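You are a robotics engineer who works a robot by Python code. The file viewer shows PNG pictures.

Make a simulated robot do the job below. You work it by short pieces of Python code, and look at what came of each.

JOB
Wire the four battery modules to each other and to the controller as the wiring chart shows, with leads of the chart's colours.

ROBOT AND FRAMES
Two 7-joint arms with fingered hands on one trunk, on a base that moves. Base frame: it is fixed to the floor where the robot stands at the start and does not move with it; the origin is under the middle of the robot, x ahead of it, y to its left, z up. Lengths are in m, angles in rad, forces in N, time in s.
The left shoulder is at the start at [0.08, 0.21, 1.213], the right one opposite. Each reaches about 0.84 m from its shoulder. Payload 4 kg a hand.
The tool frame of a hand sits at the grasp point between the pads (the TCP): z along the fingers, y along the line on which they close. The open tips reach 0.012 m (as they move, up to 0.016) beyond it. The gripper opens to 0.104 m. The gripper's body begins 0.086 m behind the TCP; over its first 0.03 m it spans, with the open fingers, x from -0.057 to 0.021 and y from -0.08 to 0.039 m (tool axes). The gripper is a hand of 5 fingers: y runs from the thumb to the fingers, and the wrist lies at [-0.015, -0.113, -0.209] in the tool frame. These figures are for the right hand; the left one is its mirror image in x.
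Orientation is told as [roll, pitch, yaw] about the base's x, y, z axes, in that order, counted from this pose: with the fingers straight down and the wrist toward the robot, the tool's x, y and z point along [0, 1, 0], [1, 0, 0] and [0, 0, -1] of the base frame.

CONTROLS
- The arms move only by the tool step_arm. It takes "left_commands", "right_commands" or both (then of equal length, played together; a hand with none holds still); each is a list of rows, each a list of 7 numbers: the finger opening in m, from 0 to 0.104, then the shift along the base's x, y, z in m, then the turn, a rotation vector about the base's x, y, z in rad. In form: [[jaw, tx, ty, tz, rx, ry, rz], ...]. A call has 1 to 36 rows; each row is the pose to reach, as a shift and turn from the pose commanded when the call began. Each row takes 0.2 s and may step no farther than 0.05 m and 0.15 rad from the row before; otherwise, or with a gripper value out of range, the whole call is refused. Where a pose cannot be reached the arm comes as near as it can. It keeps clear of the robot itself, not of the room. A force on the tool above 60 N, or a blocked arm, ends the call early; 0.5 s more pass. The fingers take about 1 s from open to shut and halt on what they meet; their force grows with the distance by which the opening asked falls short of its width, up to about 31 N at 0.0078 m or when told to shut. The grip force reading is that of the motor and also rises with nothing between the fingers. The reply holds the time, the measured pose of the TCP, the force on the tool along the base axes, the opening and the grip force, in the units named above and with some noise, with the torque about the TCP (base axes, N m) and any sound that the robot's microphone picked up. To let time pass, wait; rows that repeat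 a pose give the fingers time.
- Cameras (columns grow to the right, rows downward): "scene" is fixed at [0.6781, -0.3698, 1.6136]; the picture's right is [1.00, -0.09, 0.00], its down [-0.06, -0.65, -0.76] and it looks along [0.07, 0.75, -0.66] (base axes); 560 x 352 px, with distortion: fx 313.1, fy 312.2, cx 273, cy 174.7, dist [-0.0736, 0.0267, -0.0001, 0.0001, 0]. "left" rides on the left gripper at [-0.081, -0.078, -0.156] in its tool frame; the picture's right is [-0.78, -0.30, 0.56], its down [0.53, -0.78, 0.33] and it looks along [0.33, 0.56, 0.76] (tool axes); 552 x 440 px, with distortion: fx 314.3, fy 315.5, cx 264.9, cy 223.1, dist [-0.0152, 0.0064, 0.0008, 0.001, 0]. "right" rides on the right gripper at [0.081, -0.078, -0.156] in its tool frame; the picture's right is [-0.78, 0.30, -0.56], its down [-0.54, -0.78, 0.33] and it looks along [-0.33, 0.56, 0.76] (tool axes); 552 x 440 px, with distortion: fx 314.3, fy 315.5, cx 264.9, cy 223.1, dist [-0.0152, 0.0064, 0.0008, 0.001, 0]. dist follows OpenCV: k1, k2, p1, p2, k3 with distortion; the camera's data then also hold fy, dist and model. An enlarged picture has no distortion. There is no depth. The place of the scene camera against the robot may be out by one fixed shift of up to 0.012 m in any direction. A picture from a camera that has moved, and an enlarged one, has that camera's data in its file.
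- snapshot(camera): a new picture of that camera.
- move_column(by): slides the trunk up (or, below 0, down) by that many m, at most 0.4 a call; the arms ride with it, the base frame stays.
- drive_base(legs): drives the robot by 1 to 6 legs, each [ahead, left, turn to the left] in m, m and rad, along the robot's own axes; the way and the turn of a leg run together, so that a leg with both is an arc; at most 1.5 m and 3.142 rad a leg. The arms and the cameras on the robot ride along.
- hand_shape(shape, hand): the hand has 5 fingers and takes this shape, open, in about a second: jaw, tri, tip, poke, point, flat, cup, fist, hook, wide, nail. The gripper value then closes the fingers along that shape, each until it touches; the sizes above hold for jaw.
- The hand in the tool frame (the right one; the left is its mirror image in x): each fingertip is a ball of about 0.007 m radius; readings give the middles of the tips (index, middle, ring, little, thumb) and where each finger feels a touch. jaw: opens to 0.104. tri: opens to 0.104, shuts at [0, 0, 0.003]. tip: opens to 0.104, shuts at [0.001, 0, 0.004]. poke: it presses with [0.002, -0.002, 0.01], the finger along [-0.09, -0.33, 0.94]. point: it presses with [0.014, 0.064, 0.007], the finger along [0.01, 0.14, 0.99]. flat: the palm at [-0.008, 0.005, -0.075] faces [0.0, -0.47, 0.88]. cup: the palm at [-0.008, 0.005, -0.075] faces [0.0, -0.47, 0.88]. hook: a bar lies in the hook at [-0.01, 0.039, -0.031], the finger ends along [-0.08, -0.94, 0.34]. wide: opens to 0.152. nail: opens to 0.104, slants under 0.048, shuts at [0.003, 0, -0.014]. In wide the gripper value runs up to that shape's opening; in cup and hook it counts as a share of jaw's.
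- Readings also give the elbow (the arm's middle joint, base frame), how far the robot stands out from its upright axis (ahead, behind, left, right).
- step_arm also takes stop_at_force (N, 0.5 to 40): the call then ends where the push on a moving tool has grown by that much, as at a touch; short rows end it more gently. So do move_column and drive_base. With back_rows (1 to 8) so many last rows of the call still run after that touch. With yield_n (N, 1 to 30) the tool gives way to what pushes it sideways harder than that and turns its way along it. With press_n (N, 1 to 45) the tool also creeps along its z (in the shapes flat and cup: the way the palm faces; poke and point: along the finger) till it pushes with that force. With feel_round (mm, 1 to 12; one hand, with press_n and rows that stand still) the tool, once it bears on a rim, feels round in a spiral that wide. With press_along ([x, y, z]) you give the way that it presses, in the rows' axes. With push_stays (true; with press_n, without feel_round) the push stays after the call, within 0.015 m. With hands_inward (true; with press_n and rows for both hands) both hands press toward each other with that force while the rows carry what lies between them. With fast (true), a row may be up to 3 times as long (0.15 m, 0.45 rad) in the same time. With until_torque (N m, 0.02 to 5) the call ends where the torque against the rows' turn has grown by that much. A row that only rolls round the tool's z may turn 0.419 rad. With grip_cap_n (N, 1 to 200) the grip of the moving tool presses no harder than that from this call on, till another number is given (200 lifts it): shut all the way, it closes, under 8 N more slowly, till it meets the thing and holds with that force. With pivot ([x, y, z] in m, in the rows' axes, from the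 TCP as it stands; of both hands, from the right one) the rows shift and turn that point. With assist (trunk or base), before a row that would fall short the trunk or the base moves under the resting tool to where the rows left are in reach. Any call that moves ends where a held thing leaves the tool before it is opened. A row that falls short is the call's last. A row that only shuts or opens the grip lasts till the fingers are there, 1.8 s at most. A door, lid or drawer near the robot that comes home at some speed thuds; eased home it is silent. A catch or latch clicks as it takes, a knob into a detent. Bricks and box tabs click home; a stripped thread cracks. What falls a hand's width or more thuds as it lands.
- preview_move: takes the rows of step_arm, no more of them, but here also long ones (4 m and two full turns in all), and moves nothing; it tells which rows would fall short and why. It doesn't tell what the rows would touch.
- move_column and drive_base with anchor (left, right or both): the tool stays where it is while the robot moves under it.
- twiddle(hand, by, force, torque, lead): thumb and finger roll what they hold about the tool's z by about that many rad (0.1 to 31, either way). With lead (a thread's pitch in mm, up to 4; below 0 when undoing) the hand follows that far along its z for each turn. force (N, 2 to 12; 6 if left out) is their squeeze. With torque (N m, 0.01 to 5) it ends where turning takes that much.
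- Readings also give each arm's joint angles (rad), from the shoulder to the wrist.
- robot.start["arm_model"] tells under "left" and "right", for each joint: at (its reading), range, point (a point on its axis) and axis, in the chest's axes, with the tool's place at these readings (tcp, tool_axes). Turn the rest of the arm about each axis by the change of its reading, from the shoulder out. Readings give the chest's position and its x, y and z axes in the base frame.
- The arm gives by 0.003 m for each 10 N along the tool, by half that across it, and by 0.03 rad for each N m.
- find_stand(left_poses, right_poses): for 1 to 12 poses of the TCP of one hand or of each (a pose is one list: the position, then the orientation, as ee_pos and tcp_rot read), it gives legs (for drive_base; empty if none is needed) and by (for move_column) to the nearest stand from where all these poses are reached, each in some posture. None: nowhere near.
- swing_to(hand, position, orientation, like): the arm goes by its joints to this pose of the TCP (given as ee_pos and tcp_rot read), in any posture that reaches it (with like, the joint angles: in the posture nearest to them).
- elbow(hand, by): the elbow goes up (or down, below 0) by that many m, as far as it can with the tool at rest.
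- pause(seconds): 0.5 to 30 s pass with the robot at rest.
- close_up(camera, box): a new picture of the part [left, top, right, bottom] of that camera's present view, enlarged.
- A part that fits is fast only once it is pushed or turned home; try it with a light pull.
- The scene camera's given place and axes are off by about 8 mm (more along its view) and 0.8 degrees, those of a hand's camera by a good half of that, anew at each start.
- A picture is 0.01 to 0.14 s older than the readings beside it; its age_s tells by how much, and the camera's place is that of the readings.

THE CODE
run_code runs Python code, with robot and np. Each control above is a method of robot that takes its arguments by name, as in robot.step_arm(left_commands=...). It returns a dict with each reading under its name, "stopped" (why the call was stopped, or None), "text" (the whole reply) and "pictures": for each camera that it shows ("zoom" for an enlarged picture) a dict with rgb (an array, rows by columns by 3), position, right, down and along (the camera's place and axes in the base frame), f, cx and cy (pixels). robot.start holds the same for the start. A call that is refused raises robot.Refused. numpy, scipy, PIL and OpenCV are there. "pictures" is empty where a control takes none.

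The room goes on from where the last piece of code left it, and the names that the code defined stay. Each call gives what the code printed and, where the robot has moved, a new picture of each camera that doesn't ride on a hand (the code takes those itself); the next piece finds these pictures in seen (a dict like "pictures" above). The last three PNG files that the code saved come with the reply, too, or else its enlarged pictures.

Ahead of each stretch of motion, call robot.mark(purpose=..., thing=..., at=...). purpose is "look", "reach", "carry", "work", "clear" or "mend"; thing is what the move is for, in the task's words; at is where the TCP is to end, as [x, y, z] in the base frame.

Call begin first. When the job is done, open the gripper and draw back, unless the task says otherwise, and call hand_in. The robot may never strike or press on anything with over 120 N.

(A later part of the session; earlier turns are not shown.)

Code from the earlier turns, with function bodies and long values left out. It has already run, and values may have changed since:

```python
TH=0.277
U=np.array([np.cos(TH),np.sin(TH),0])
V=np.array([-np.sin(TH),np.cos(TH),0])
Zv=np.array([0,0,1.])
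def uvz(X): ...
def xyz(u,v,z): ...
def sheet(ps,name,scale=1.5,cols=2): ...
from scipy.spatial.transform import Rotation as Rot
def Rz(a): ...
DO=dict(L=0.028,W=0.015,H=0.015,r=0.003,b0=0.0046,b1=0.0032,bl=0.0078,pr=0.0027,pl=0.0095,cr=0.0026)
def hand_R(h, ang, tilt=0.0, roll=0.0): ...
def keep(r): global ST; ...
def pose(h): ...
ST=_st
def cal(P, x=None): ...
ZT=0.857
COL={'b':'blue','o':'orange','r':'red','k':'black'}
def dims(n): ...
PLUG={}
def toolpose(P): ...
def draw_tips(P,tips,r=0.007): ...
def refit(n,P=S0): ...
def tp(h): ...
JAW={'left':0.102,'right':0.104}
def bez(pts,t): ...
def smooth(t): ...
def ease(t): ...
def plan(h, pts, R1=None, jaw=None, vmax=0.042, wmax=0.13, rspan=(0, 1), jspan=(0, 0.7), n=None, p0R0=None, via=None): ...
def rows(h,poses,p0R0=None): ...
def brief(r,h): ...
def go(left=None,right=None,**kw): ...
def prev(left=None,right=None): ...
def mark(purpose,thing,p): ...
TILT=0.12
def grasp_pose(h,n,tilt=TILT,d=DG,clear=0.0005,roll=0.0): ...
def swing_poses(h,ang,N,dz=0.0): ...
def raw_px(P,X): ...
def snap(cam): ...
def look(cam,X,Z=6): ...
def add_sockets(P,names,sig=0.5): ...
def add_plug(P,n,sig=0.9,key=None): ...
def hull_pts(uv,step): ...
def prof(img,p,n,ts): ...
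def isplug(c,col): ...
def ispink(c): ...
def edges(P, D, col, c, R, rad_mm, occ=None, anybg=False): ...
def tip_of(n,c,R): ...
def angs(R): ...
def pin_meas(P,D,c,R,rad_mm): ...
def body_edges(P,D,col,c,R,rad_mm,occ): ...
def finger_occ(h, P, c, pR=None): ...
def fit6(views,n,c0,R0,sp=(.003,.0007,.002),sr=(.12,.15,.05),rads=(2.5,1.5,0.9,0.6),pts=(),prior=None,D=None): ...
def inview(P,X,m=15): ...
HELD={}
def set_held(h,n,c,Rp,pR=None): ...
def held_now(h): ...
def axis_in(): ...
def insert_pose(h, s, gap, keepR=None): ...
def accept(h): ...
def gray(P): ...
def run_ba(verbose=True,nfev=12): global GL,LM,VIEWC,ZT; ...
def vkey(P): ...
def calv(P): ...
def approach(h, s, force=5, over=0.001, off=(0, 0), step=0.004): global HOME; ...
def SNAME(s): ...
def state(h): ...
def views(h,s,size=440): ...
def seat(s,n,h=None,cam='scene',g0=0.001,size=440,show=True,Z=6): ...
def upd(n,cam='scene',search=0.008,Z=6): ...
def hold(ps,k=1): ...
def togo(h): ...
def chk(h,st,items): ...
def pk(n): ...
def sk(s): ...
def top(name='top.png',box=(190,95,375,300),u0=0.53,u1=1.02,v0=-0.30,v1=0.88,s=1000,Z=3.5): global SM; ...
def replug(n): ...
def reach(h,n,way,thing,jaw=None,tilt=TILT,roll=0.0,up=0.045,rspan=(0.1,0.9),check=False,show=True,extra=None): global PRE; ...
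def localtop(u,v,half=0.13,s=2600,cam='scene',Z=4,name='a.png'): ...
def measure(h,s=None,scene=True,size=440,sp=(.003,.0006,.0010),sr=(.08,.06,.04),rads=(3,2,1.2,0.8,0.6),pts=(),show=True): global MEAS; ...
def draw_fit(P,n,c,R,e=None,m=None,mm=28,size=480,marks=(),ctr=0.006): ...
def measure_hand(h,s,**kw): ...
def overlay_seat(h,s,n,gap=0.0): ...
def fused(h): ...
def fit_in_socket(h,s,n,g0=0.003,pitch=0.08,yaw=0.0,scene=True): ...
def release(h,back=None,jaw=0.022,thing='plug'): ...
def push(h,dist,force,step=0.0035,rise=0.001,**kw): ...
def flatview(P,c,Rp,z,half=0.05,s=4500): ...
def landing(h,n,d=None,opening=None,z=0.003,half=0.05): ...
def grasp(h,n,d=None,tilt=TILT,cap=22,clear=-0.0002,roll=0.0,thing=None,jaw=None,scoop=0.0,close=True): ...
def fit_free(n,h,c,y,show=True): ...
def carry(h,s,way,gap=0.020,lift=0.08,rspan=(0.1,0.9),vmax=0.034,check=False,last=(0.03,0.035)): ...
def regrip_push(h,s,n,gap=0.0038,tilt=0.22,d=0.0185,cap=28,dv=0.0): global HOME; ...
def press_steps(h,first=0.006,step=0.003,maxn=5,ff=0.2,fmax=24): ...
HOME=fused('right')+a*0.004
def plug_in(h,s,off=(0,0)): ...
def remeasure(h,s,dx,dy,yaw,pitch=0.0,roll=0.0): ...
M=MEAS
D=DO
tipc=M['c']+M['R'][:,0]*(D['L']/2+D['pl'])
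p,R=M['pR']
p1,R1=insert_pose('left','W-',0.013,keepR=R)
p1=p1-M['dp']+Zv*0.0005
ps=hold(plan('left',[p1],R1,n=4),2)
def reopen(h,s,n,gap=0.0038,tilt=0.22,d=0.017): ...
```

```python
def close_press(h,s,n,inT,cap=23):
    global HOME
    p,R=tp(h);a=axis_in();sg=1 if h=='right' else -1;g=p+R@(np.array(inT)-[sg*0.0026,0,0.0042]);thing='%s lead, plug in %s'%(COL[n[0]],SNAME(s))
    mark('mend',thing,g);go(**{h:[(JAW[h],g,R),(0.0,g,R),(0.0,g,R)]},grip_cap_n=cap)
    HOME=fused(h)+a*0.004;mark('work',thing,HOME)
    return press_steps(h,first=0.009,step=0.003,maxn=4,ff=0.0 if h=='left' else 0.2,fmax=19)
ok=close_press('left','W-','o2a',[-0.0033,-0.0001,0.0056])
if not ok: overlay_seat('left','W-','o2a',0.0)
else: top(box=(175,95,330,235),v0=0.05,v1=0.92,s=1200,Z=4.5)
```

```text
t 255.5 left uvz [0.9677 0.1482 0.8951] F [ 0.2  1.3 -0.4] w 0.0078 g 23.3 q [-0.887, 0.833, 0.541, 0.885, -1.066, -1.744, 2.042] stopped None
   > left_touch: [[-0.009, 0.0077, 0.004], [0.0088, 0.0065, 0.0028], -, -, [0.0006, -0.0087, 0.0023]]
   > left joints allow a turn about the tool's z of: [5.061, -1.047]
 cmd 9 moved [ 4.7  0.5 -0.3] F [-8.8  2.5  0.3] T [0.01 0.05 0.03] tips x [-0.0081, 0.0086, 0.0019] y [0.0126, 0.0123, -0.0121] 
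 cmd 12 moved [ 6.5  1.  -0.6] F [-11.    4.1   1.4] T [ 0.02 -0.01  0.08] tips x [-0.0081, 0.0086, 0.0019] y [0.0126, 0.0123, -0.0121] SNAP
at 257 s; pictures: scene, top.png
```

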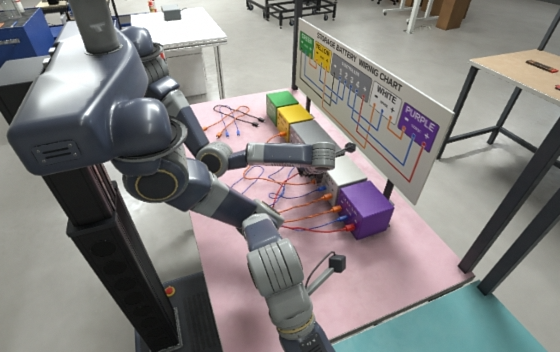

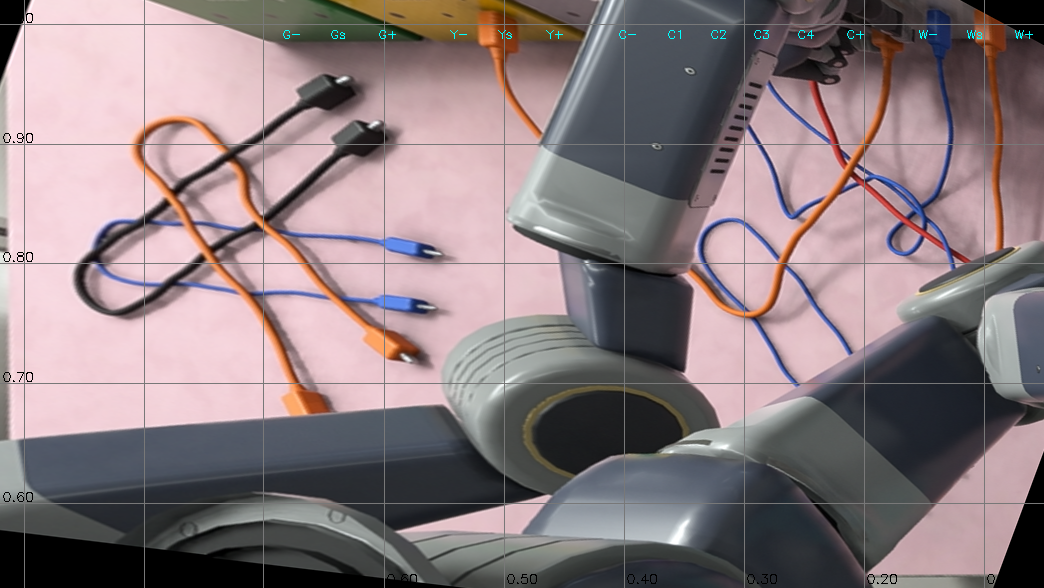

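```python
upd('b1b');upd('b1a')
r=release('left',jaw=0.022,thing='orange lead, plug in white minus')
p,R=tp('left');a=axis_in();DG=0.0172
r=reach('left','b1b',[p+Zv*0.10-a*0.015,xyz(0.88,0.35,1.02)],'blue lead, plug for yellow sense',tilt=0.10,jaw=0.025,extra=lambda:seat('W-','o2a',show=False))
```

```text
b1b scene [0.8139 0.5782 0.8573] -101.6 shift [ 0.2 -0.4] err 0.11
b1a scene [0.7667 0.5833 0.8573] -97.3 shift [-0.1 -0.6] err 0.05
t 258.2 left uvz [0.9716 0.1473 0.895 ] F [ 0.5 -0.3 -0.3] w 0.0207 g 0.2 q [-0.88, 0.84, 0.536, 0.876, -1.065, -1.744, 2.042] stopped None
   > left joints allow a turn about the tool's z of: [5.061, -1.047]
t 264.2 left uvz [0.8143 0.5808 0.9084] F [ 0.5 -0.7  0.1] w 0.0225 g 0.1 q [0.375, 0.503, 0.859, 1.576, 0.29, -1.868, -1.253] stopped None
   > left joints allow a turn about the tool's z of: [0.349, -4.363]
b1b left [0.8139 0.5784 0.8573] -101.8 shift [0.  0.3] err 0.12
W- gap mm 0.0 side [-0.1 -0.1] [ 0.5 -0.2 -0. ] 0.27 [[96, 12, 0, False]] [0.3 0.6 0.6]
at 264 s; pictures: scene, a.png
```

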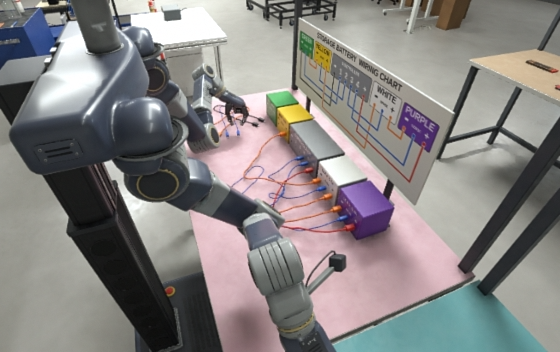

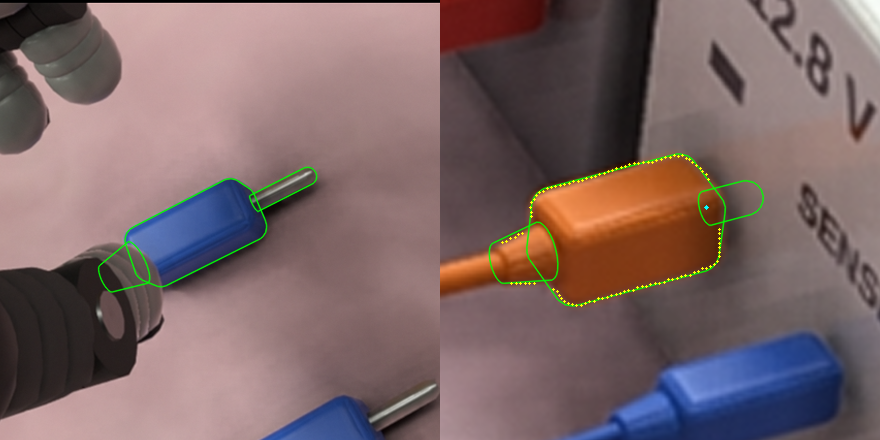

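```python
def grasp(h,n,d=None,tilt=TILT,cap=22,clear=-0.0002,roll=0.0,thing=None,jaw=None,scoop=0.0,side=0.0):
    d=d or DG;g,Rg=grasp_pose(h,n,tilt,d,clear,roll);p,R=tp(h);dz=np.clip(pose(h)[0][2]-p[2],-0.003,0.003)/2
    g=g-Zv*dz;mark('reach',thing or COL[n[0]]+' lead, plug',g);c,y=PLUG[n];f=Rz(y)[:,0]*scoop+Rz(y)[:,1]*side
    ps=plan(h,[g+f+Zv*min(0.025,(p[2]-g[2])*0.6),g+f],Rg,jaw,vmax=0.014)
    if scoop: ps+=[(ps[-1][0],g+f*k,Rg) for k in (0.85,0.4,0.0)]
    ps=hold(ps)+[(0.0,g,Rg),(0.0,g,Rg)]
    r=go(**{h:ps},grip_cap_n=cap)
    if r[h+'_gripper_force']<cap-3: r=go(**{h:[(0.0,)+tp(h)]*2})
    set_held(h,n,c-Zv*dz,Rz(y),(g,Rg));HELD[h]['c'][1]=-0.0003;HELD[h]['tilt']=tilt;print('held',HELD[h]['c'])
    return r
r=grasp('left','b1b',tilt=0.10,cap=22,clear=-0.0008,thing='blue lead, plug for yellow sense')
r=carry('left','Ys',[xyz(0.83,0.51,0.92)],lift=0.05,last=(0.04,0.02),rspan=(0.05,0.9))
```

```text
t 266.8 left uvz [0.8142 0.581  0.8611] F [-0.1 -0.2  2.4] w 0.0068 g 22.0 q [0.372, 0.435, 0.874, 1.478, 0.33, -1.737, -1.316] stopped None
   > left_touch: [[-0.0083, 0.0067, 0.0041], [0.009, 0.0075, 0.004], -, -, [-0.0006, -0.0048, 0.0029]]
   > left joints allow a turn about the tool's z of: [0.698, -4.189]
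held [-0.0028 -0.0003  0.0054]
t 271.3 left uvz [0.936  0.4961 0.8976] F [ 0.6 -0.8  0.2] w 0.0069 g 22.2 q [-0.424, 0.56, 0.817, 1.445, -0.96, -1.47, 1.147] stopped None
   > left_touch: [[-0.0072, 0.007, 0.0038], [0.01, 0.0058, 0.0034], -, -, [0.0011, -0.0049, 0.0028]]
   > left joints allow a turn about the tool's z of: [4.538, -2.094]
in hand [-0.0016 -0.0002  0.0054] moved [-1.3  0.1 -0.1] angles [2.3 0.5 0.2] dp [-1.   0.5  0.3] d0 [-0.   0.1  0.2] rms 0.3 sd [0.4 0.9 0.7] [[64, 3, 4, True], [27, 17, 4, True]]
tip - socket (uvz, mm) [-21.8   1.2   1.4]
at 271 s; pictures: scene, a.png
```

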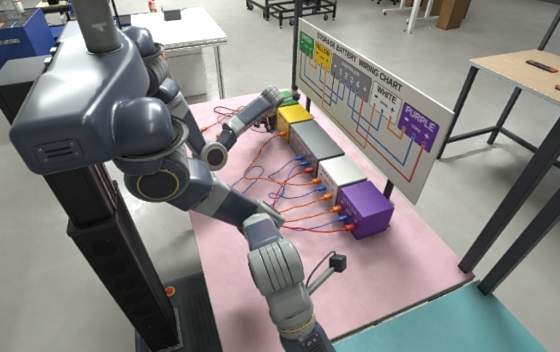

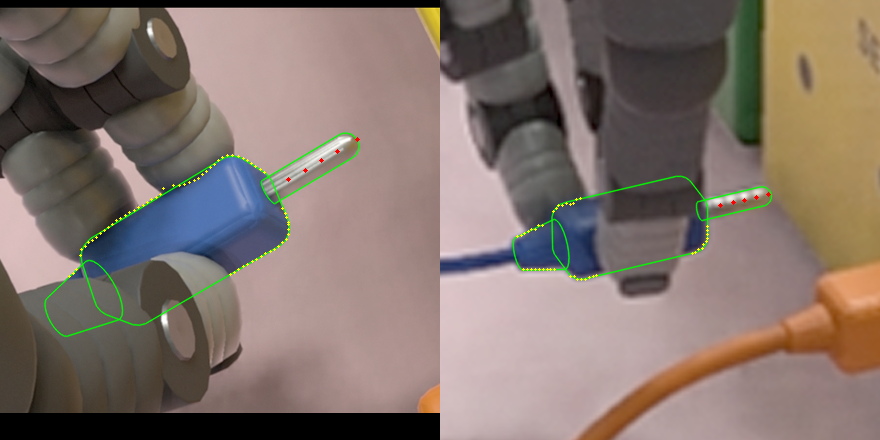

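```python
def plug_in(h,s,off=(0,0)):
    r=approach(h,s,off=(off[0],off[1]+0.0005));n=HELD[h]['n'];D=dims(n);t=togo(h)
    if t<D['pl']-0.0035: return press_steps(h,first=max(t,0.003)+0.007,step=0.003,maxn=3,ff=0.0 if h=='left' else 0.2,fmax=20)
    print('pin not in');return None
ok=plug_in('left','Ys')
if not ok: overlay_seat('left','Ys','b1b',0.0)
else: P=localtop(0.79,0.64,0.17,1400,Z=5)
```

```text
t 274.0 left uvz [0.9663 0.4972 0.8967] F [-1.3 -0.1 -2.4] w 0.0068 g 22.1 q [-0.356, 0.648, 0.78, 1.309, -0.998, -1.424, 1.147] stopped stopped in row 10 (left hand): the force on the tool changed by as much as was asked; the commanded pose now lies on the row's line, as far along as the tool got
   > left_touch: [[-0.0074, 0.0068, 0.0038], [0.0101, 0.0066, 0.0026], -, -, [0.001, -0.0049, 0.0032]]
   > left joints allow a turn about the tool's z of: [4.014, -1.745]
   > stopped in row 10 (left hand): the force on the tool changed by as much as was asked; the commanded pose now lies on the row's line, as far along as the tool got
   to home (uvz, mm) [ 4.8 -1.   0.2]
 cmd 12 moved [ 3.8  1.8 -0.1] F [-15.5  -1.1  -0.2] T [-0.01  0.03  0.06] tips x [-0.0066, 0.0104, 0.0042] y [0.0103, 0.0103, -0.0094] 
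 cmd 15 moved [5.4 2.7 0.7] F [-19.3   1.2  -1.1] T [-0.05 -0.13  0.3 ] tips x [-0.0076, 0.01, 0.0054] y [0.0095, 0.0097, -0.0109] 
 cmd 18 moved [5.7 2.6 0.2] F [-22.6   2.6  -1.6] T [-0.02 -0.22  0.35] tips x [-0.0076, 0.0063, 0.0051] y [0.0095, 0.0098, -0.0109]
at 276 s; pictures: scene, a.png
```

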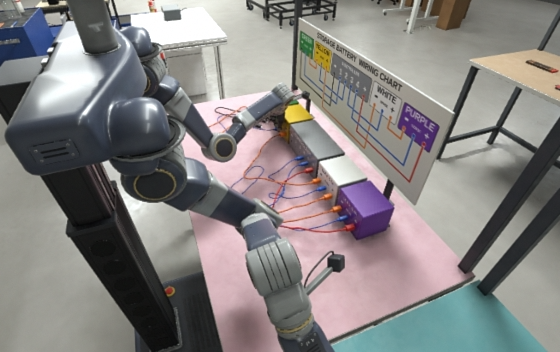

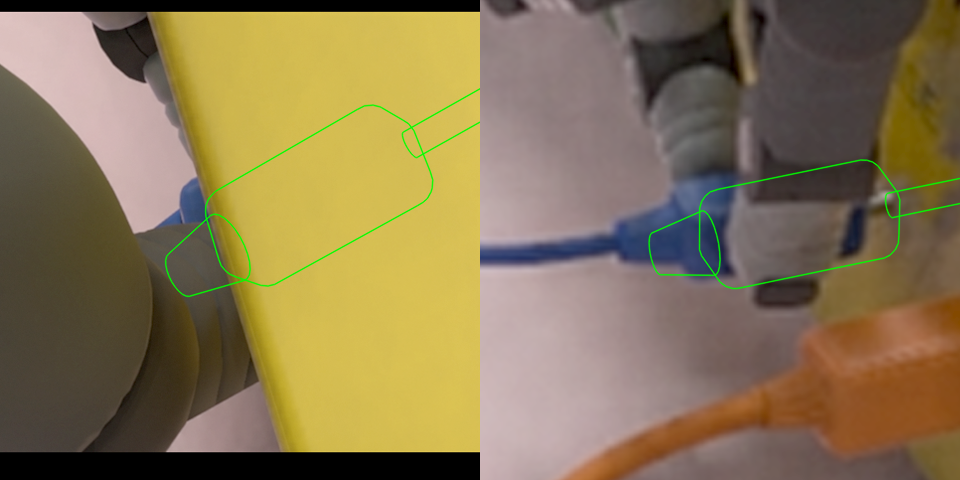

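```python
def ffv(h,s):
    dv=(LM[s]-np.r_[ST['robot x, y, heading'][:2],0])@V
    return abs(dv)*0.55
cS,RS,dS=reopen('left','Ys','b1b',tilt=0.2)
```

```text
t 277.4 left uvz [0.9723 0.4931 0.8979] F [-4.8 -1.9 -1.6] w 0.0207 g 0.1 q [-0.353, 0.66, 0.771, 1.295, -0.998, -1.426, 1.154] stopped None
   > left_touch: [[-0.0166, 0.0275, -0.0102], -, -, -, -]
   > left joints allow a turn about the tool's z of: [3.84, -1.745]
t 278.7 left uvz [0.9675 0.4982 0.8956] F [-0.8 -0.3 -0.9] w 0.0203 g 0.1 q [-0.393, 0.585, 0.798, 1.381, -0.941, -1.372, 1.225] stopped None
   > left joints allow a turn about the tool's z of: [4.189, -1.92]
TCP-socket [-18.9   1.    3.9]
gap 3.9 angles [0.7 0.  5.3] centre-socket [-17.8   0.6   0.1] dp [-0.2 -0.7  0.1] in tool [-0.0009 -0.0006  0.0044]
at 279 s; pictures: scene, a.png
```

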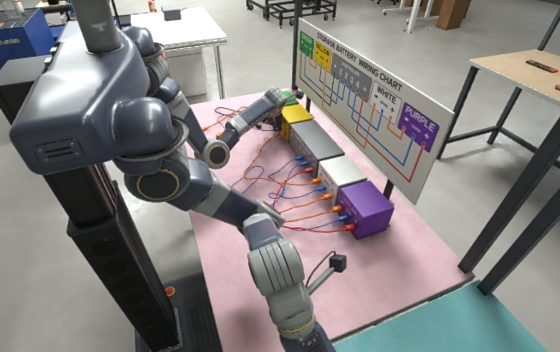

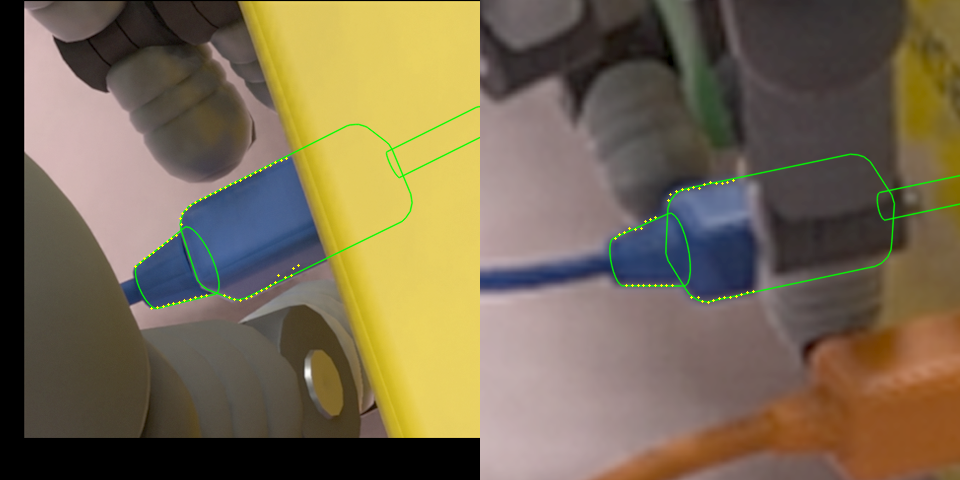

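```python
def close_press(h,s,n,inT,cap=24):
    global HOME
    p,R=tp(h);a=axis_in();sg=1 if h=='right' else -1;g=p+R@(np.array(inT)-[sg*0.0032,0,0.0042]);thing='%s lead, plug in %s'%(COL[n[0]],SNAME(s))
    mark('mend',thing,g);go(**{h:[(JAW[h],g,R),(0.0,g,R),(0.0,g,R)]},grip_cap_n=cap)
    HOME=fused(h)+a*0.004;mark('work',thing,HOME)
    return press_steps(h,first=0.009,step=0.003,maxn=4,ff=ffv(h,s),fmax=20)
def press_steps(h,first=0.006,step=0.003,maxn=5,ff=0.2,fmax=24,target=None):
    a=axis_in();p0=fused(h);sg=1 if h=='right' else -1;tot=0;snapd=False;tg=p0 if target is None else target
    for k in range(maxn):
        p,R=tp(h);d=first if k==0 else step;e=tg-fused(h);e=e-a*(e@a)
        corr=np.clip(e,-0.002,0.002)*0.7+V*sg*ff*d*(1 if k else 0.85)+Zv*0.06*d
        N=int(np.ceil(d/0.0045))
        r=keep(robot.step_arm(**{h+'_commands':rows(h,[(0.0,p+(a*d+corr)*j/N,R) for j in range(1,N+1)])}));tot+=d
        F=uvz(np.array(r[h+'_ft_force']));snapd='snap' in r['text']
        print(' cmd',round(tot*1e3),'moved',(uvz(fused(h)-p0)*1e3).round(1),'F',F.round(1),'T',uvz(np.array(r[h+'_torque'])).round(2),'tips x',[t[0] for t in np.array(r[h+'_fingertips'])[[0,1,4]].tolist()],'SNAP' if snapd else '')
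        if snapd or -F[0]>fmax: break
    global PRESS0;PRESS0=tg
    return snapd
ok=close_press('left','Ys','b1b',[-0.0009,-0.0006,0.0044])
if not ok: overlay_seat('left','Ys','b1b',0.0)
```

```text
t 280.3 left uvz [0.9665 0.4946 0.8943] F [1.4 1.3 0.7] w 0.0072 g 23.9 q [-0.4, 0.576, 0.798, 1.389, -0.937, -1.375, 1.227] stopped None
   > left_touch: [[-0.0079, 0.0058, 0.0038], [0.0113, 0.0055, 0.0044], -, -, [0.0007, -0.0069, 0.0015]]
   > left joints allow a turn about the tool's z of: [4.189, -2.094]
 cmd 9 moved [2.1 1.3 1.6] F [-9.8  2.   1.5] T [-0.04  0.    0.04] tips x [-0.0068, 0.0106, 0.002] 
 cmd 12 moved [5.  1.  0.2] F [-10.3   2.9   2. ] T [0.01 0.01 0.05] tips x [-0.0068, 0.0106, 0.002] SNAP
at 282 s; pictures: scene
```

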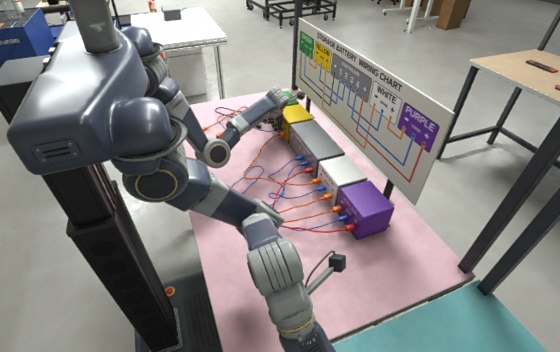

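```python
def release(h,s=None,jaw=0.022,thing='plug'):
    p,R=tp(h);a=axis_in();mark('clear',thing,p-a*0.02+Zv*0.04);sg=1 if h=='right' else -1
    back=float(np.clip(-np.array(ST[h+'_ft_force'])@a*0.0007+0.002,0.002,0.013));b=-a*back-V*sg*(ffv(h,s) if s else 0)*(back-0.002)
    ps=[(0.0,p+b*0.6,R)] if back>0.005 else []
    r=go(**{h:ps+[(0.008,p+b,R),(jaw,p+b,R)]});HELD.pop(h,None);return r
def plug_in(h,s,off=(0,0)):
    r=approach(h,s,off=(off[0],off[1]+0.0003));n=HELD[h]['n'];D=dims(n);t=togo(h)
    if t<D['pl']-0.0035: return press_steps(h,first=max(t,0.003)+0.005,step=0.003,maxn=4,ff=ffv(h,s),fmax=18,target=HOME)
    print('pin not in');return None
P=localtop(0.79,0.66,0.16,1400,Z=5)
upd('b1a',search=0.02)
```

```text
b1a scene [0.7588 0.6542 0.8573] -80.8 shift [-7.9 70.8] err 1.33
at 282 s; pictures: a.png
```

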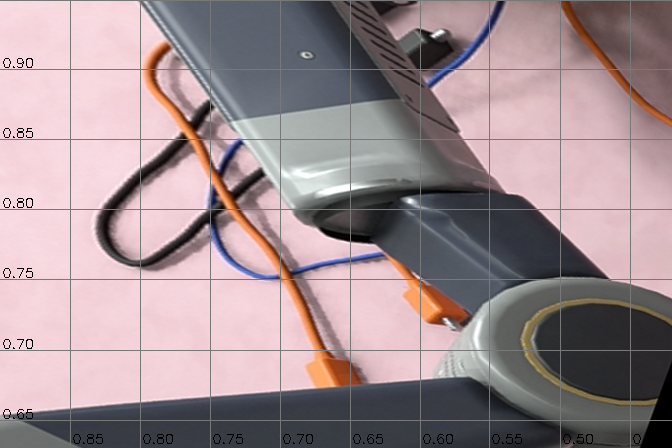

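```python
def reach(h,n,way,thing,jaw=None,tilt=TILT,roll=0.0,up=0.045,rspan=(0.1,0.9),check=False,show=True,extra=None,search=0.008):
    g,Rg=grasp_pose(h,n,tilt,DG,0,roll);pre=g+Zv*up
    ps=hold(plan(h,list(way)+[pre+Zv*0.06,pre],Rg,jaw or dims(n)['W']+0.014,rspan=rspan,wmax=0.145),2)
    txt=robot.preview_move(**{h+'_commands':rows(h,ps)})['text']
    if check or not txt.startswith('every row'):
        print(len(ps),txt);print(np.array([uvz(a[1]) for a in ps]).round(3).tolist());return None
    mark('reach',thing,pre);r=go(**{h:ps})
    P=upd(n,h,search=search,Z=3.5);global PRE;PRE=P
    im=draw_fit(P,n,PLUG[n][0],Rz(PLUG[n][1]),size=440,mm=45)
    if show: sheet([im]+([extra()] if extra else []),'a.png',1,2)
    return r
PLUG['b1a']=(xyz(0.772,0.578,ZT+0.006),TH+np.radians(-85))
r=release('left','Ys',jaw=0.020,thing='blue lead, plug in yellow sense')
p,R=tp('left');a=axis_in();DG=0.0183
r=reach('left','b1a',[p+Zv*0.07-a*0.015,xyz(0.86,0.54,0.97)],'blue lead, plug for controller 2',tilt=0.10,jaw=0.023,search=0.02,show=False)
seat('Ys','b1b',show=False);landing('left','b1a')
```

```text
t 283.6 left uvz [0.968  0.4949 0.8939] F [-0.2  0.9 -0.3] w 0.0187 g 0.0 q [-0.401, 0.576, 0.792, 1.382, -0.939, -1.372, 1.237] stopped None
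   > left joints allow a turn about the tool's z of: [4.189, -1.92]
t 287.6 left uvz [0.7718 0.5808 0.9078] F [ 0.4 -0.1  0.9] w 0.0202 g 0.1 q [0.305, 0.323, 0.953, 1.778, 0.37, -1.768, -1.023] stopped None
   > left joints allow a turn about the tool's z of: [0.524, -4.189]
b1a left [0.7664 0.5816 0.8573] -95.8 shift [-5.6  3.6] err 0.14
Ys gap mm 0.2 side [-0.1 -0.2] [ 0.5 -0.1 -2.9] 0.18 [[82, 17, 0, False]] [0.3 0.8 0.6]
at 288 s; pictures: scene, a.png
```

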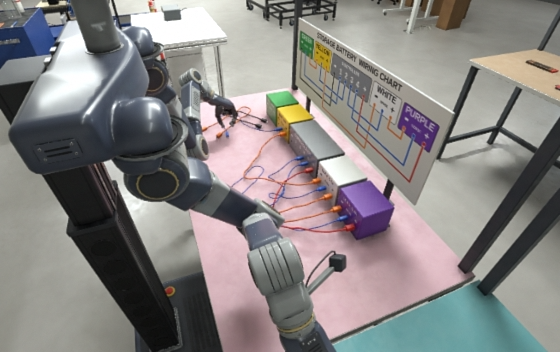

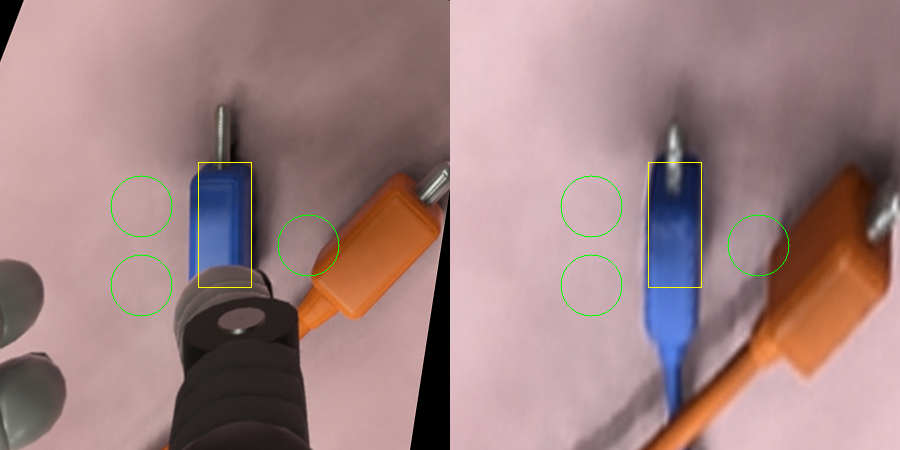

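```python
r=grasp('left','b1a',tilt=0.10,cap=22,clear=-0.0003,thing='blue lead, plug for controller 2',scoop=0.010,side=0.0012)
measure('left',size=360,scene=False)
```

```text
t 290.7 left uvz [0.769  0.5863 0.8635] F [ 0.7  0.3 -0.4] w 0.0058 g 22.2 q [0.398, 0.332, 0.922, 1.595, 0.396, -1.756, -1.281] stopped None
   > left_touch: [[-0.0089, 0.0046, 0.0032], [0.0094, 0.0049, 0.003], -, -, [0.0014, -0.006, 0.0028]]
   > left joints allow a turn about the tool's z of: [0.524, -4.363]
held [-0.0039 -0.0003  0.006 ]
in hand [-0.0038 -0.0017  0.0065] moved [-0.  -1.4 -0.5] angles [-96.2  -2.3  -1.7] dp [-0.6  1.   0.2] d0 [-0.6  1.   0.2] rms 0.7 sd [0.9 1.2 2. ] [[65, 8, 4, True]]
at 291 s; pictures: scene, a.png
```

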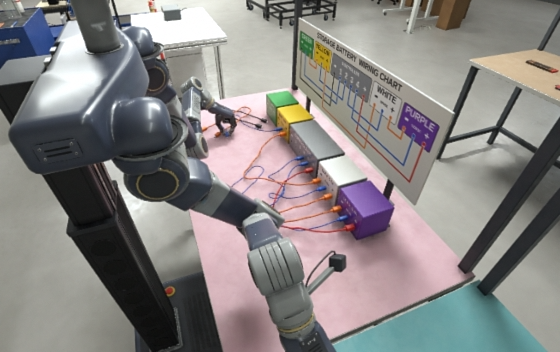

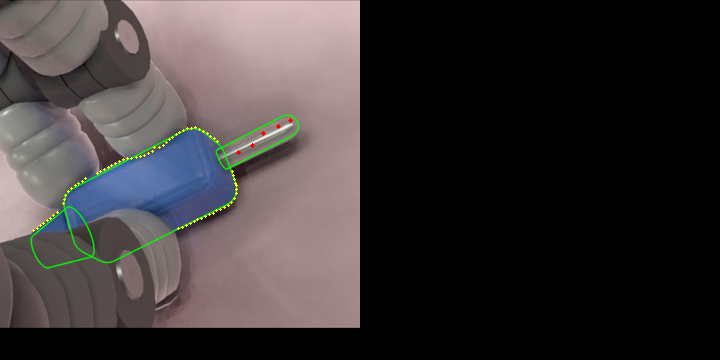

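```python
r=carry('left','C2',[xyz(0.765,0.46,0.875),xyz(0.80,0.36,0.96),xyz(0.86,0.33,0.97)],lift=0.02,last=(0.025,0.04),rspan=(0.25,0.92))
```

```text
t 296.8 left uvz [0.9307 0.3208 0.8983] F [ 0.3 -0.5  0.4] w 0.006 g 21.5 q [-0.438, 0.482, 0.173, 1.396, -0.77, -1.878, 1.651] stopped None
   > left_touch: [[-0.0085, 0.0049, 0.0038], [0.0089, 0.0059, 0.0019], -, -, [0.0, -0.0063, 0.0021]]
   > left joints allow a turn about the tool's z of: [5.236, -1.745]
in hand [-0.0041 -0.0017  0.0069] moved [ 0.3 -1.4 -0.8] angles [-1.7 -1.1 -0.8] dp [ 0.8  0.2 -0.1] d0 [ 0.8  0.2 -0.1] rms 0.33 sd [0.4 0.9 0.8] [[65, 8, 4, True], [27, 19, 4, True]]
tip - socket (uvz, mm) [-23.5  -0.8  -0.2]
at 297 s; pictures: scene, a.png
```

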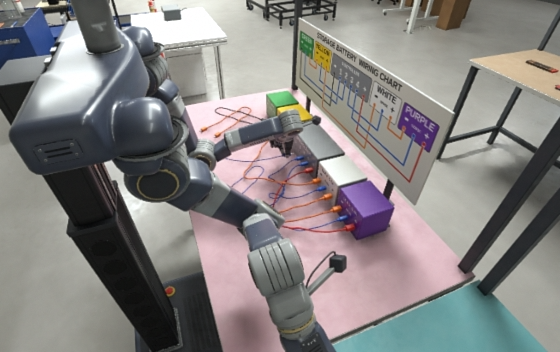

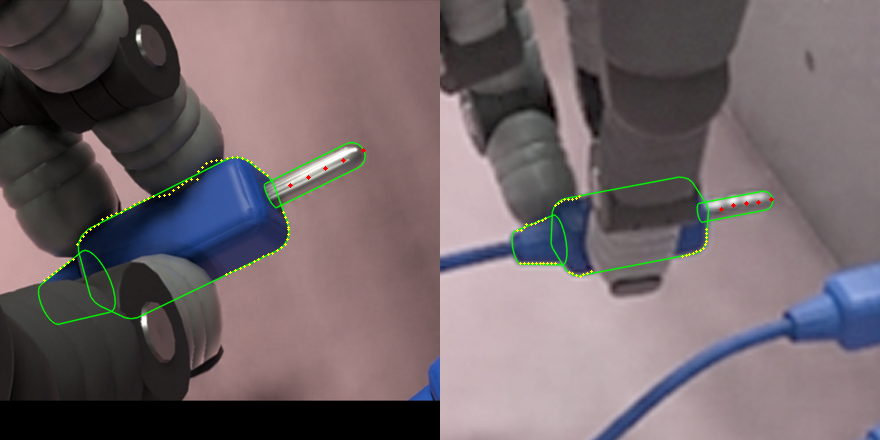

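```python
ok=plug_in('left','C2')
if not ok: overlay_seat('left','C2','b1a',0.0)
else: P=localtop(0.81,0.68,0.18,1400,Z=5)
```

```text
t 299.5 left uvz [0.9665 0.3214 0.897 ] F [-0.8  0.9  0.2] w 0.006 g 21.5 q [-0.407, 0.588, 0.182, 1.236, -0.778, -1.833, 1.7] stopped stopped in row 10 (left hand): the force on the tool changed by as much as was asked; the commanded pose now lies on the row's line, as far along as the tool got
   > left_touch: [[-0.0088, 0.0043, 0.0042], [0.0105, 0.0063, 0.0029], -, -, [0.0015, -0.0077, 0.0024]]
   > left joints allow a turn about the tool's z of: [5.061, -1.571]
   > stopped in row 10 (left hand): the force on the tool changed by as much as was asked; the commanded pose now lies on the row's line, as far along as the tool got
   to home (uvz, mm) [ 2.2 -0.7  1.4]
 cmd 8 moved [2.5 0.3 1.6] F [-10.9   2.6   1.1] T [0.03 0.05 0.06] tips x [-0.0092, 0.0105, 0.0016] 
 cmd 11 moved [ 7.  -0.8  1.1] F [-11.2   2.3   0. ] T [0.03 0.06 0.13] tips x [-0.0092, 0.0105, 0.0016] SNAP
at 301 s; pictures: scene, a.png
```

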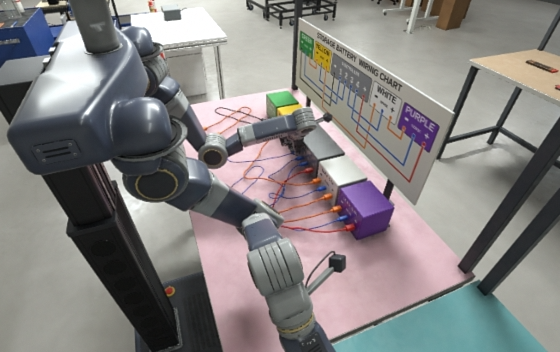

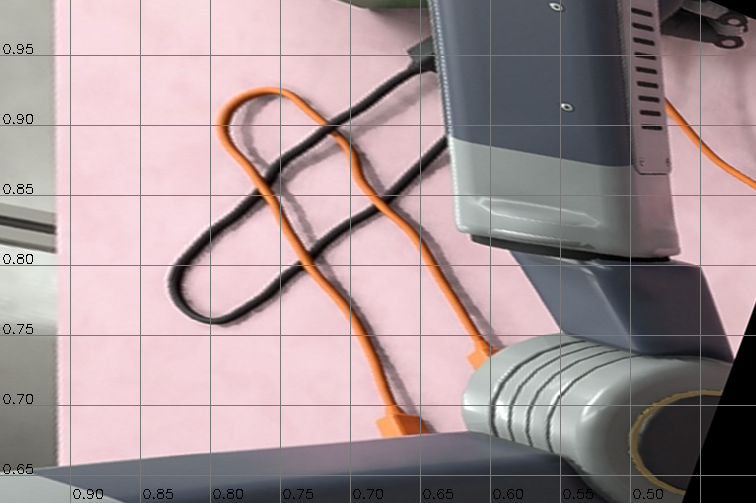

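```python
r=release('left','C2',jaw=0.019,thing='blue lead, plug in controller 2')
p,R=tp('left');a=axis_in()
A=cal(look('scene',xyz(0.68,0.22,ZT),5));sheet([A],'b.png',1,1)
r=reach('left','b2b',[p+Zv*0.09-a*0.015,xyz(0.80,0.27,1.01)],'blue lead, plug for controller 1',tilt=0.10,check=True)
```

```text
t 302.3 left uvz [0.9662 0.3199 0.8984] F [-0.1  0.2 -0.6] w 0.0185 g 0.0 q [-0.408, 0.593, 0.182, 1.234, -0.78, -1.836, 1.7] stopped None
   > left joints allow a turn about the tool's z of: [5.061, -1.571]
30 every row is in reach
left fingertips at the last pose, as now bent (base frame): [[0.595, 0.3, 0.906], [0.603, 0.315, 0.904], [0.595, 0.346, 0.966], [0.6, 0.358, 0.97], [0.571, 0.326, 0.906]]
[[0.965, 0.32, 0.905], [0.962, 0.319, 0.912], [0.958, 0.318, 0.922], [0.952, 0.317, 0.931], [0.943, 0.314, 0.941], [0.932, 0.31, 0.95], [0.92, 0.305, 0.958], [0.905, 0.299, 0.965], [0.89, 0.292, 0.97], [0.873, 0.285, 0.975], [0.856, 0.276, 0.978], [0.839, 0.267, 0.98], [0.822, 0.258, 0.981], [0.804, 0.248, 0.981], [0.787, 0.238, 0.98], [0.77, 0.228, 0.978], [0.753, 0.218, 0.976], [0.737, 0.208, 0.972], [0.722, 0.198, 0.968], [0.708, 0.188, 0.964], [0.695, 0.179, 0.958], [0.683, 0.171, 0.952], [0.672, 0.163, 0.945], [0.663, 0.156, 0.938], [0.656, 0.151, 0.93], [0.652, 0.147, 0.922], [0.649, 0.145, 0.914], [0.649, 0.145, 0.908], [0.649, 0.145, 0.908], [0.649, 0.145, 0.908]]
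at 302 s; pictures: scene, b.png
```

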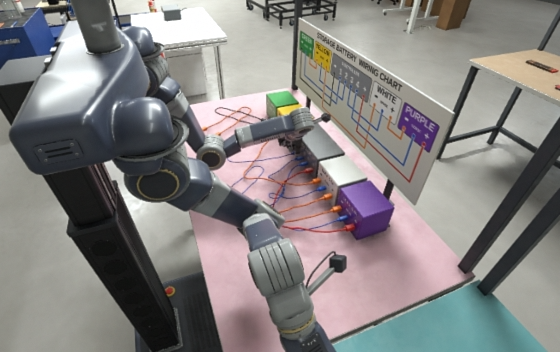

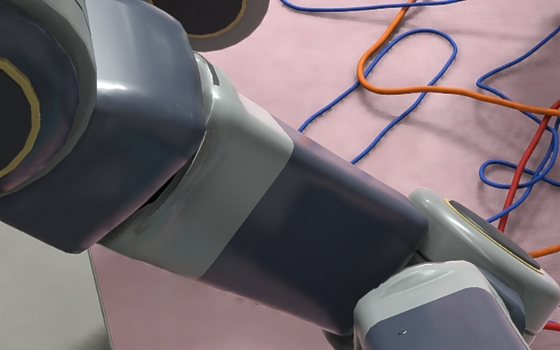

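```python
import inspect
print(uvz(tp('left')[0]),uvz(tp('right')[0]))
for n in PLUG: print(n,np.round(uvz(PLUG[n][0]),4),round(np.degrees(PLUG[n][1]-TH),1))
```

```text
[0.9662 0.3199 0.8984] [ 0.6874 -0.421   1.0098]
b4a [ 0.7558 -0.0625  0.8573] 40.0
b4b [ 0.7882 -0.0922  0.8573] 49.9
o3a [0.7658 0.2075 0.8588] 77.0
o3b [0.7702 0.0898 0.8589] 40.7
b3a [0.8415 0.0059 0.8576] -80.4
b3b [0.886  0.0179 0.8573] -80.1
b2a [0.6125 0.1743 0.8575] -134.4
b2b [0.6453 0.1417 0.8575] -136.9
ra [ 0.8998 -0.1204  0.8599] -89.8
rb [0.9075 0.3861 0.8588] 40.2
o2a [0.7508 0.3156 0.8588] -65.7
o2b [0.7623 0.4255 0.8588] -48.7
ka [0.9052 0.6205 0.8645] -72.2
kb [0.9441 0.6475 0.8645] -74.0
b1a [0.7664 0.5816 0.8573] -95.8
b1b [0.8139 0.5784 0.8573] -101.8
o1a [0.6794 0.6585 0.859 ] -152.4
o1b [0.7075 0.6191 0.859 ] -150.2
at 302 s; pictures: none, as the robot has not moved
```

```python
top()
```

```text
at 302 s; pictures: top.png
```

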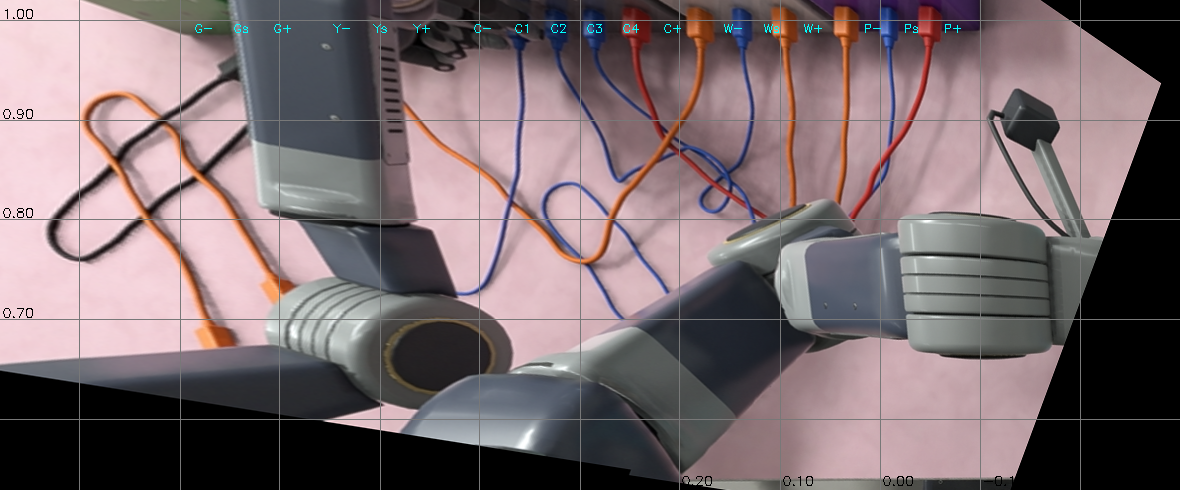

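```python
p,R=tp('left');a=axis_in()
r=reach('left','b2b',[p+Zv*0.09-a*0.015,xyz(0.80,0.27,1.01)],'blue lead, plug for controller 1',tilt=0.10,search=0.02,extra=lambda:seat('C2','b1a',show=False))
```

```text
t 308.5 left uvz [0.6495 0.1426 0.9092] F [-0.5  0.7  0.4] w 0.0252 g 0.1 q [-0.658, -0.532, -0.075, 2.344, 0.112, -1.182, -0.079] stopped None
   > left joints allow a turn about the tool's z of: [1.222, -1.222]
b2b left [0.646  0.142  0.8573] -137.1 shift [0.7 0.3] err 0.04
C2 gap mm -0.9 side [ 0.  -0.1] [ 0.8 -0.1  0.7] 0.31 [[82, 18, 0, False]] [0.4 0.8 0.7]
at 309 s; pictures: scene, a.png
```

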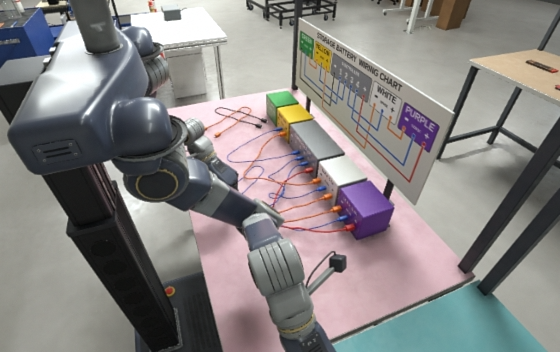

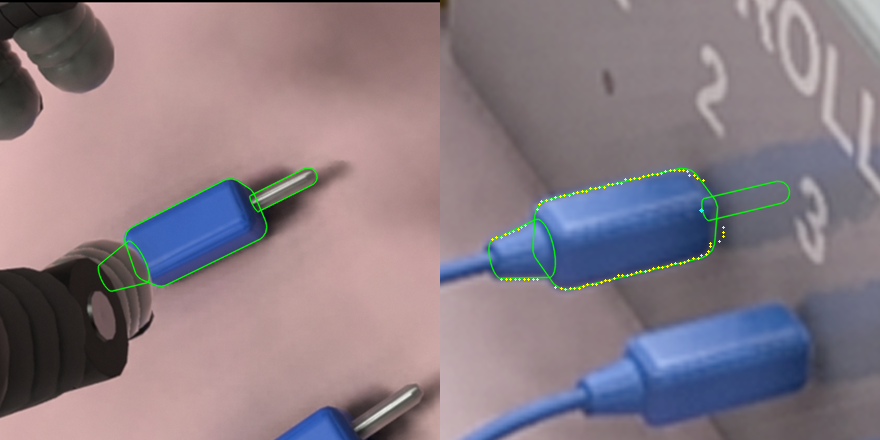

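```python
P=upd('b2a','left',search=0.012,Z=3.5)
print(ST['left_fingertips'])
g,Rg=grasp_pose('left','b2a',0.10,DG,-0.0005,0);p,R=tp('left')
prev(left=plan('left',[g+Zv*0.05,g+Zv*0.02,g],Rg,None,vmax=0.014))
S=snap('left')
sheet([draw_fit(P,'b2a',PLUG['b2a'][0],Rz(PLUG['b2a'][1]),size=440,mm=45),S['rgb']],'b.png',1,2)
localtop(0.78,0.30,0.16,2000)
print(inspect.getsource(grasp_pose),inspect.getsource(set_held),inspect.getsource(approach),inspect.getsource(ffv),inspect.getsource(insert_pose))
```

```text
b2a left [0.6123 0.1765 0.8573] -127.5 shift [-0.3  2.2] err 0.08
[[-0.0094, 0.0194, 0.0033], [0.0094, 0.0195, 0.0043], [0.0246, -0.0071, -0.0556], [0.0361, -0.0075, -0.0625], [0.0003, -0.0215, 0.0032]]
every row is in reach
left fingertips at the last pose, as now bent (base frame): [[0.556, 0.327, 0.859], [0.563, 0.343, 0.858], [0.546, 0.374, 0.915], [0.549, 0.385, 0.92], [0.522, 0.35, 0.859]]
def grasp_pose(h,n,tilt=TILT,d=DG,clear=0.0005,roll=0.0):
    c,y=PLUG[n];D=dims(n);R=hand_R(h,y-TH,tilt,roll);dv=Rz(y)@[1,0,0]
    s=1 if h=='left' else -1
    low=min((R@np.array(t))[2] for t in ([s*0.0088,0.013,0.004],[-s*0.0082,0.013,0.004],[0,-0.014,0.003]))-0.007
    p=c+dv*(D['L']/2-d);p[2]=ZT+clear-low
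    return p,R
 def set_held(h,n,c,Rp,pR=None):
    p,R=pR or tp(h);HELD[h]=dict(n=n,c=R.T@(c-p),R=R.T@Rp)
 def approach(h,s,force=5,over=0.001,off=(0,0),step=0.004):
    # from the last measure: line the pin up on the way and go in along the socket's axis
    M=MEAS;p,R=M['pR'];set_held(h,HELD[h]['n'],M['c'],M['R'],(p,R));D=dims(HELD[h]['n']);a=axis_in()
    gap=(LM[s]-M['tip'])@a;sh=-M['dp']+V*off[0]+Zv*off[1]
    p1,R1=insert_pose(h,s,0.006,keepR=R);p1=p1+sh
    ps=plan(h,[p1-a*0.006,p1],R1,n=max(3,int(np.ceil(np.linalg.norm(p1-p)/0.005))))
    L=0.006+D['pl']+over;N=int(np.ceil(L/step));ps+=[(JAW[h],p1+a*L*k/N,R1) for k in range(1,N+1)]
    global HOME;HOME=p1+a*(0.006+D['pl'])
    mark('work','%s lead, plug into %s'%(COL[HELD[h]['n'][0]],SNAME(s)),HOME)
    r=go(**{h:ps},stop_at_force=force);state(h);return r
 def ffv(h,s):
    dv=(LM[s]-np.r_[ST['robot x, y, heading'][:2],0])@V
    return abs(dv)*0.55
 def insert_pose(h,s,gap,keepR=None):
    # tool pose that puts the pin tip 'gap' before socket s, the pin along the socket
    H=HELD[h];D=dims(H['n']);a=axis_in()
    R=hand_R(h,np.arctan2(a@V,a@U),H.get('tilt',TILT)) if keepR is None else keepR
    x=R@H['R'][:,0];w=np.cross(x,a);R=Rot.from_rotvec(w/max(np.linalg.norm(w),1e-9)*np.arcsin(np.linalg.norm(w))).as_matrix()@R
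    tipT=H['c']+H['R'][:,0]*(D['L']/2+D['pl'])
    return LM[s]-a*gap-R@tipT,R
at 309 s; pictures: scene, b.png, a.png
```

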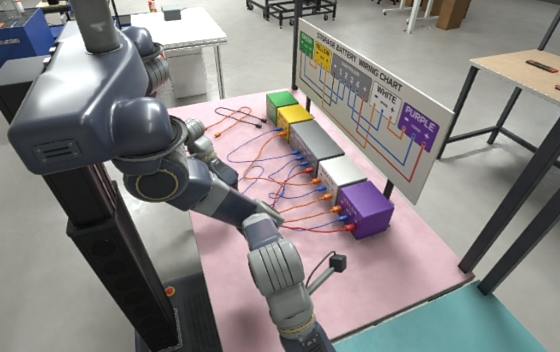

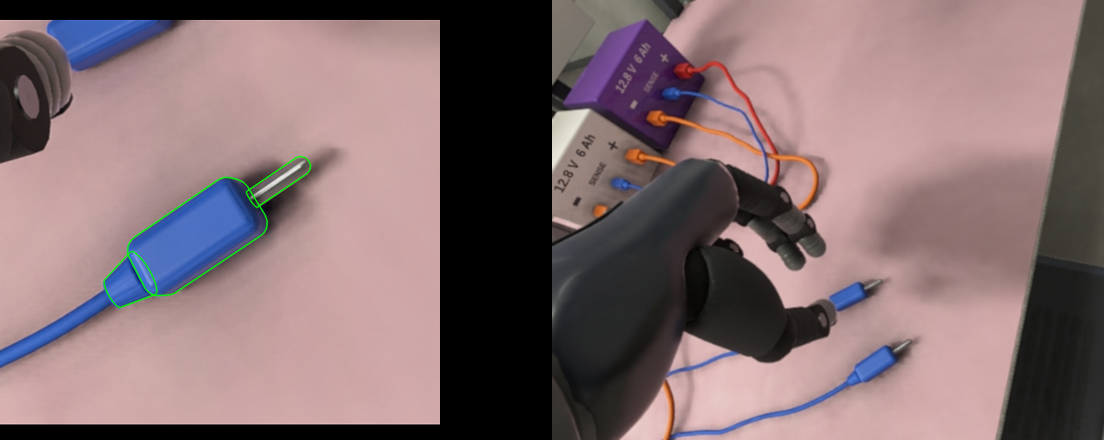

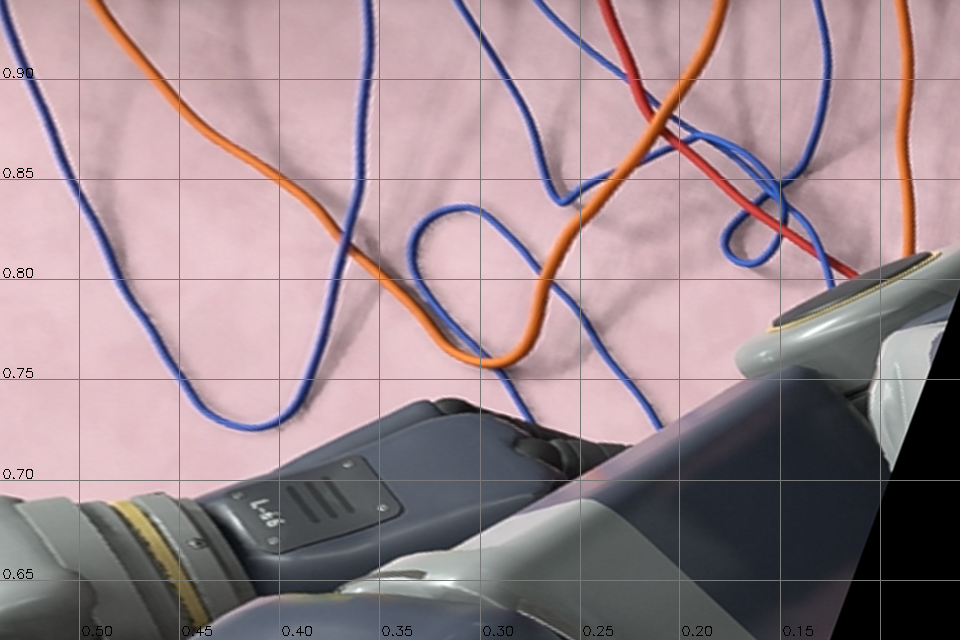

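```python
g,Rg=grasp_pose('left','b2a',0.10,DG,-0.0005,0);p,R=tp('left')
pre=g+Zv*0.03
mark('reach','blue lead, plug for controller 1',pre)
r=go(left=hold(plan('left',[np.r_[pre[:2],p[2]],pre],Rg,None,vmax=0.02),2))
P=upd('b2a','left',search=0.006,Z=3.5)
sheet([draw_fit(P,'b2a',PLUG['b2a'][0],Rz(PLUG['b2a'][1]),size=440,mm=45)],'b.png',1,1)
landing('left','b2a')
```

```text
t 309.8 left uvz [0.6159 0.1813 0.8923] F [-0.1  0.7 -0.4] w 0.0252 g 0.1 q [-0.613, -0.873, -0.138, 2.384, -0.033, -0.866, 0.058] stopped None
   > left joints allow a turn about the tool's z of: [1.92, -1.047]
b2a left [0.6126 0.177  0.8573] -128.0 shift [0.3 0.5] err 0.06
at 310 s; pictures: scene, b.png, a.png
```

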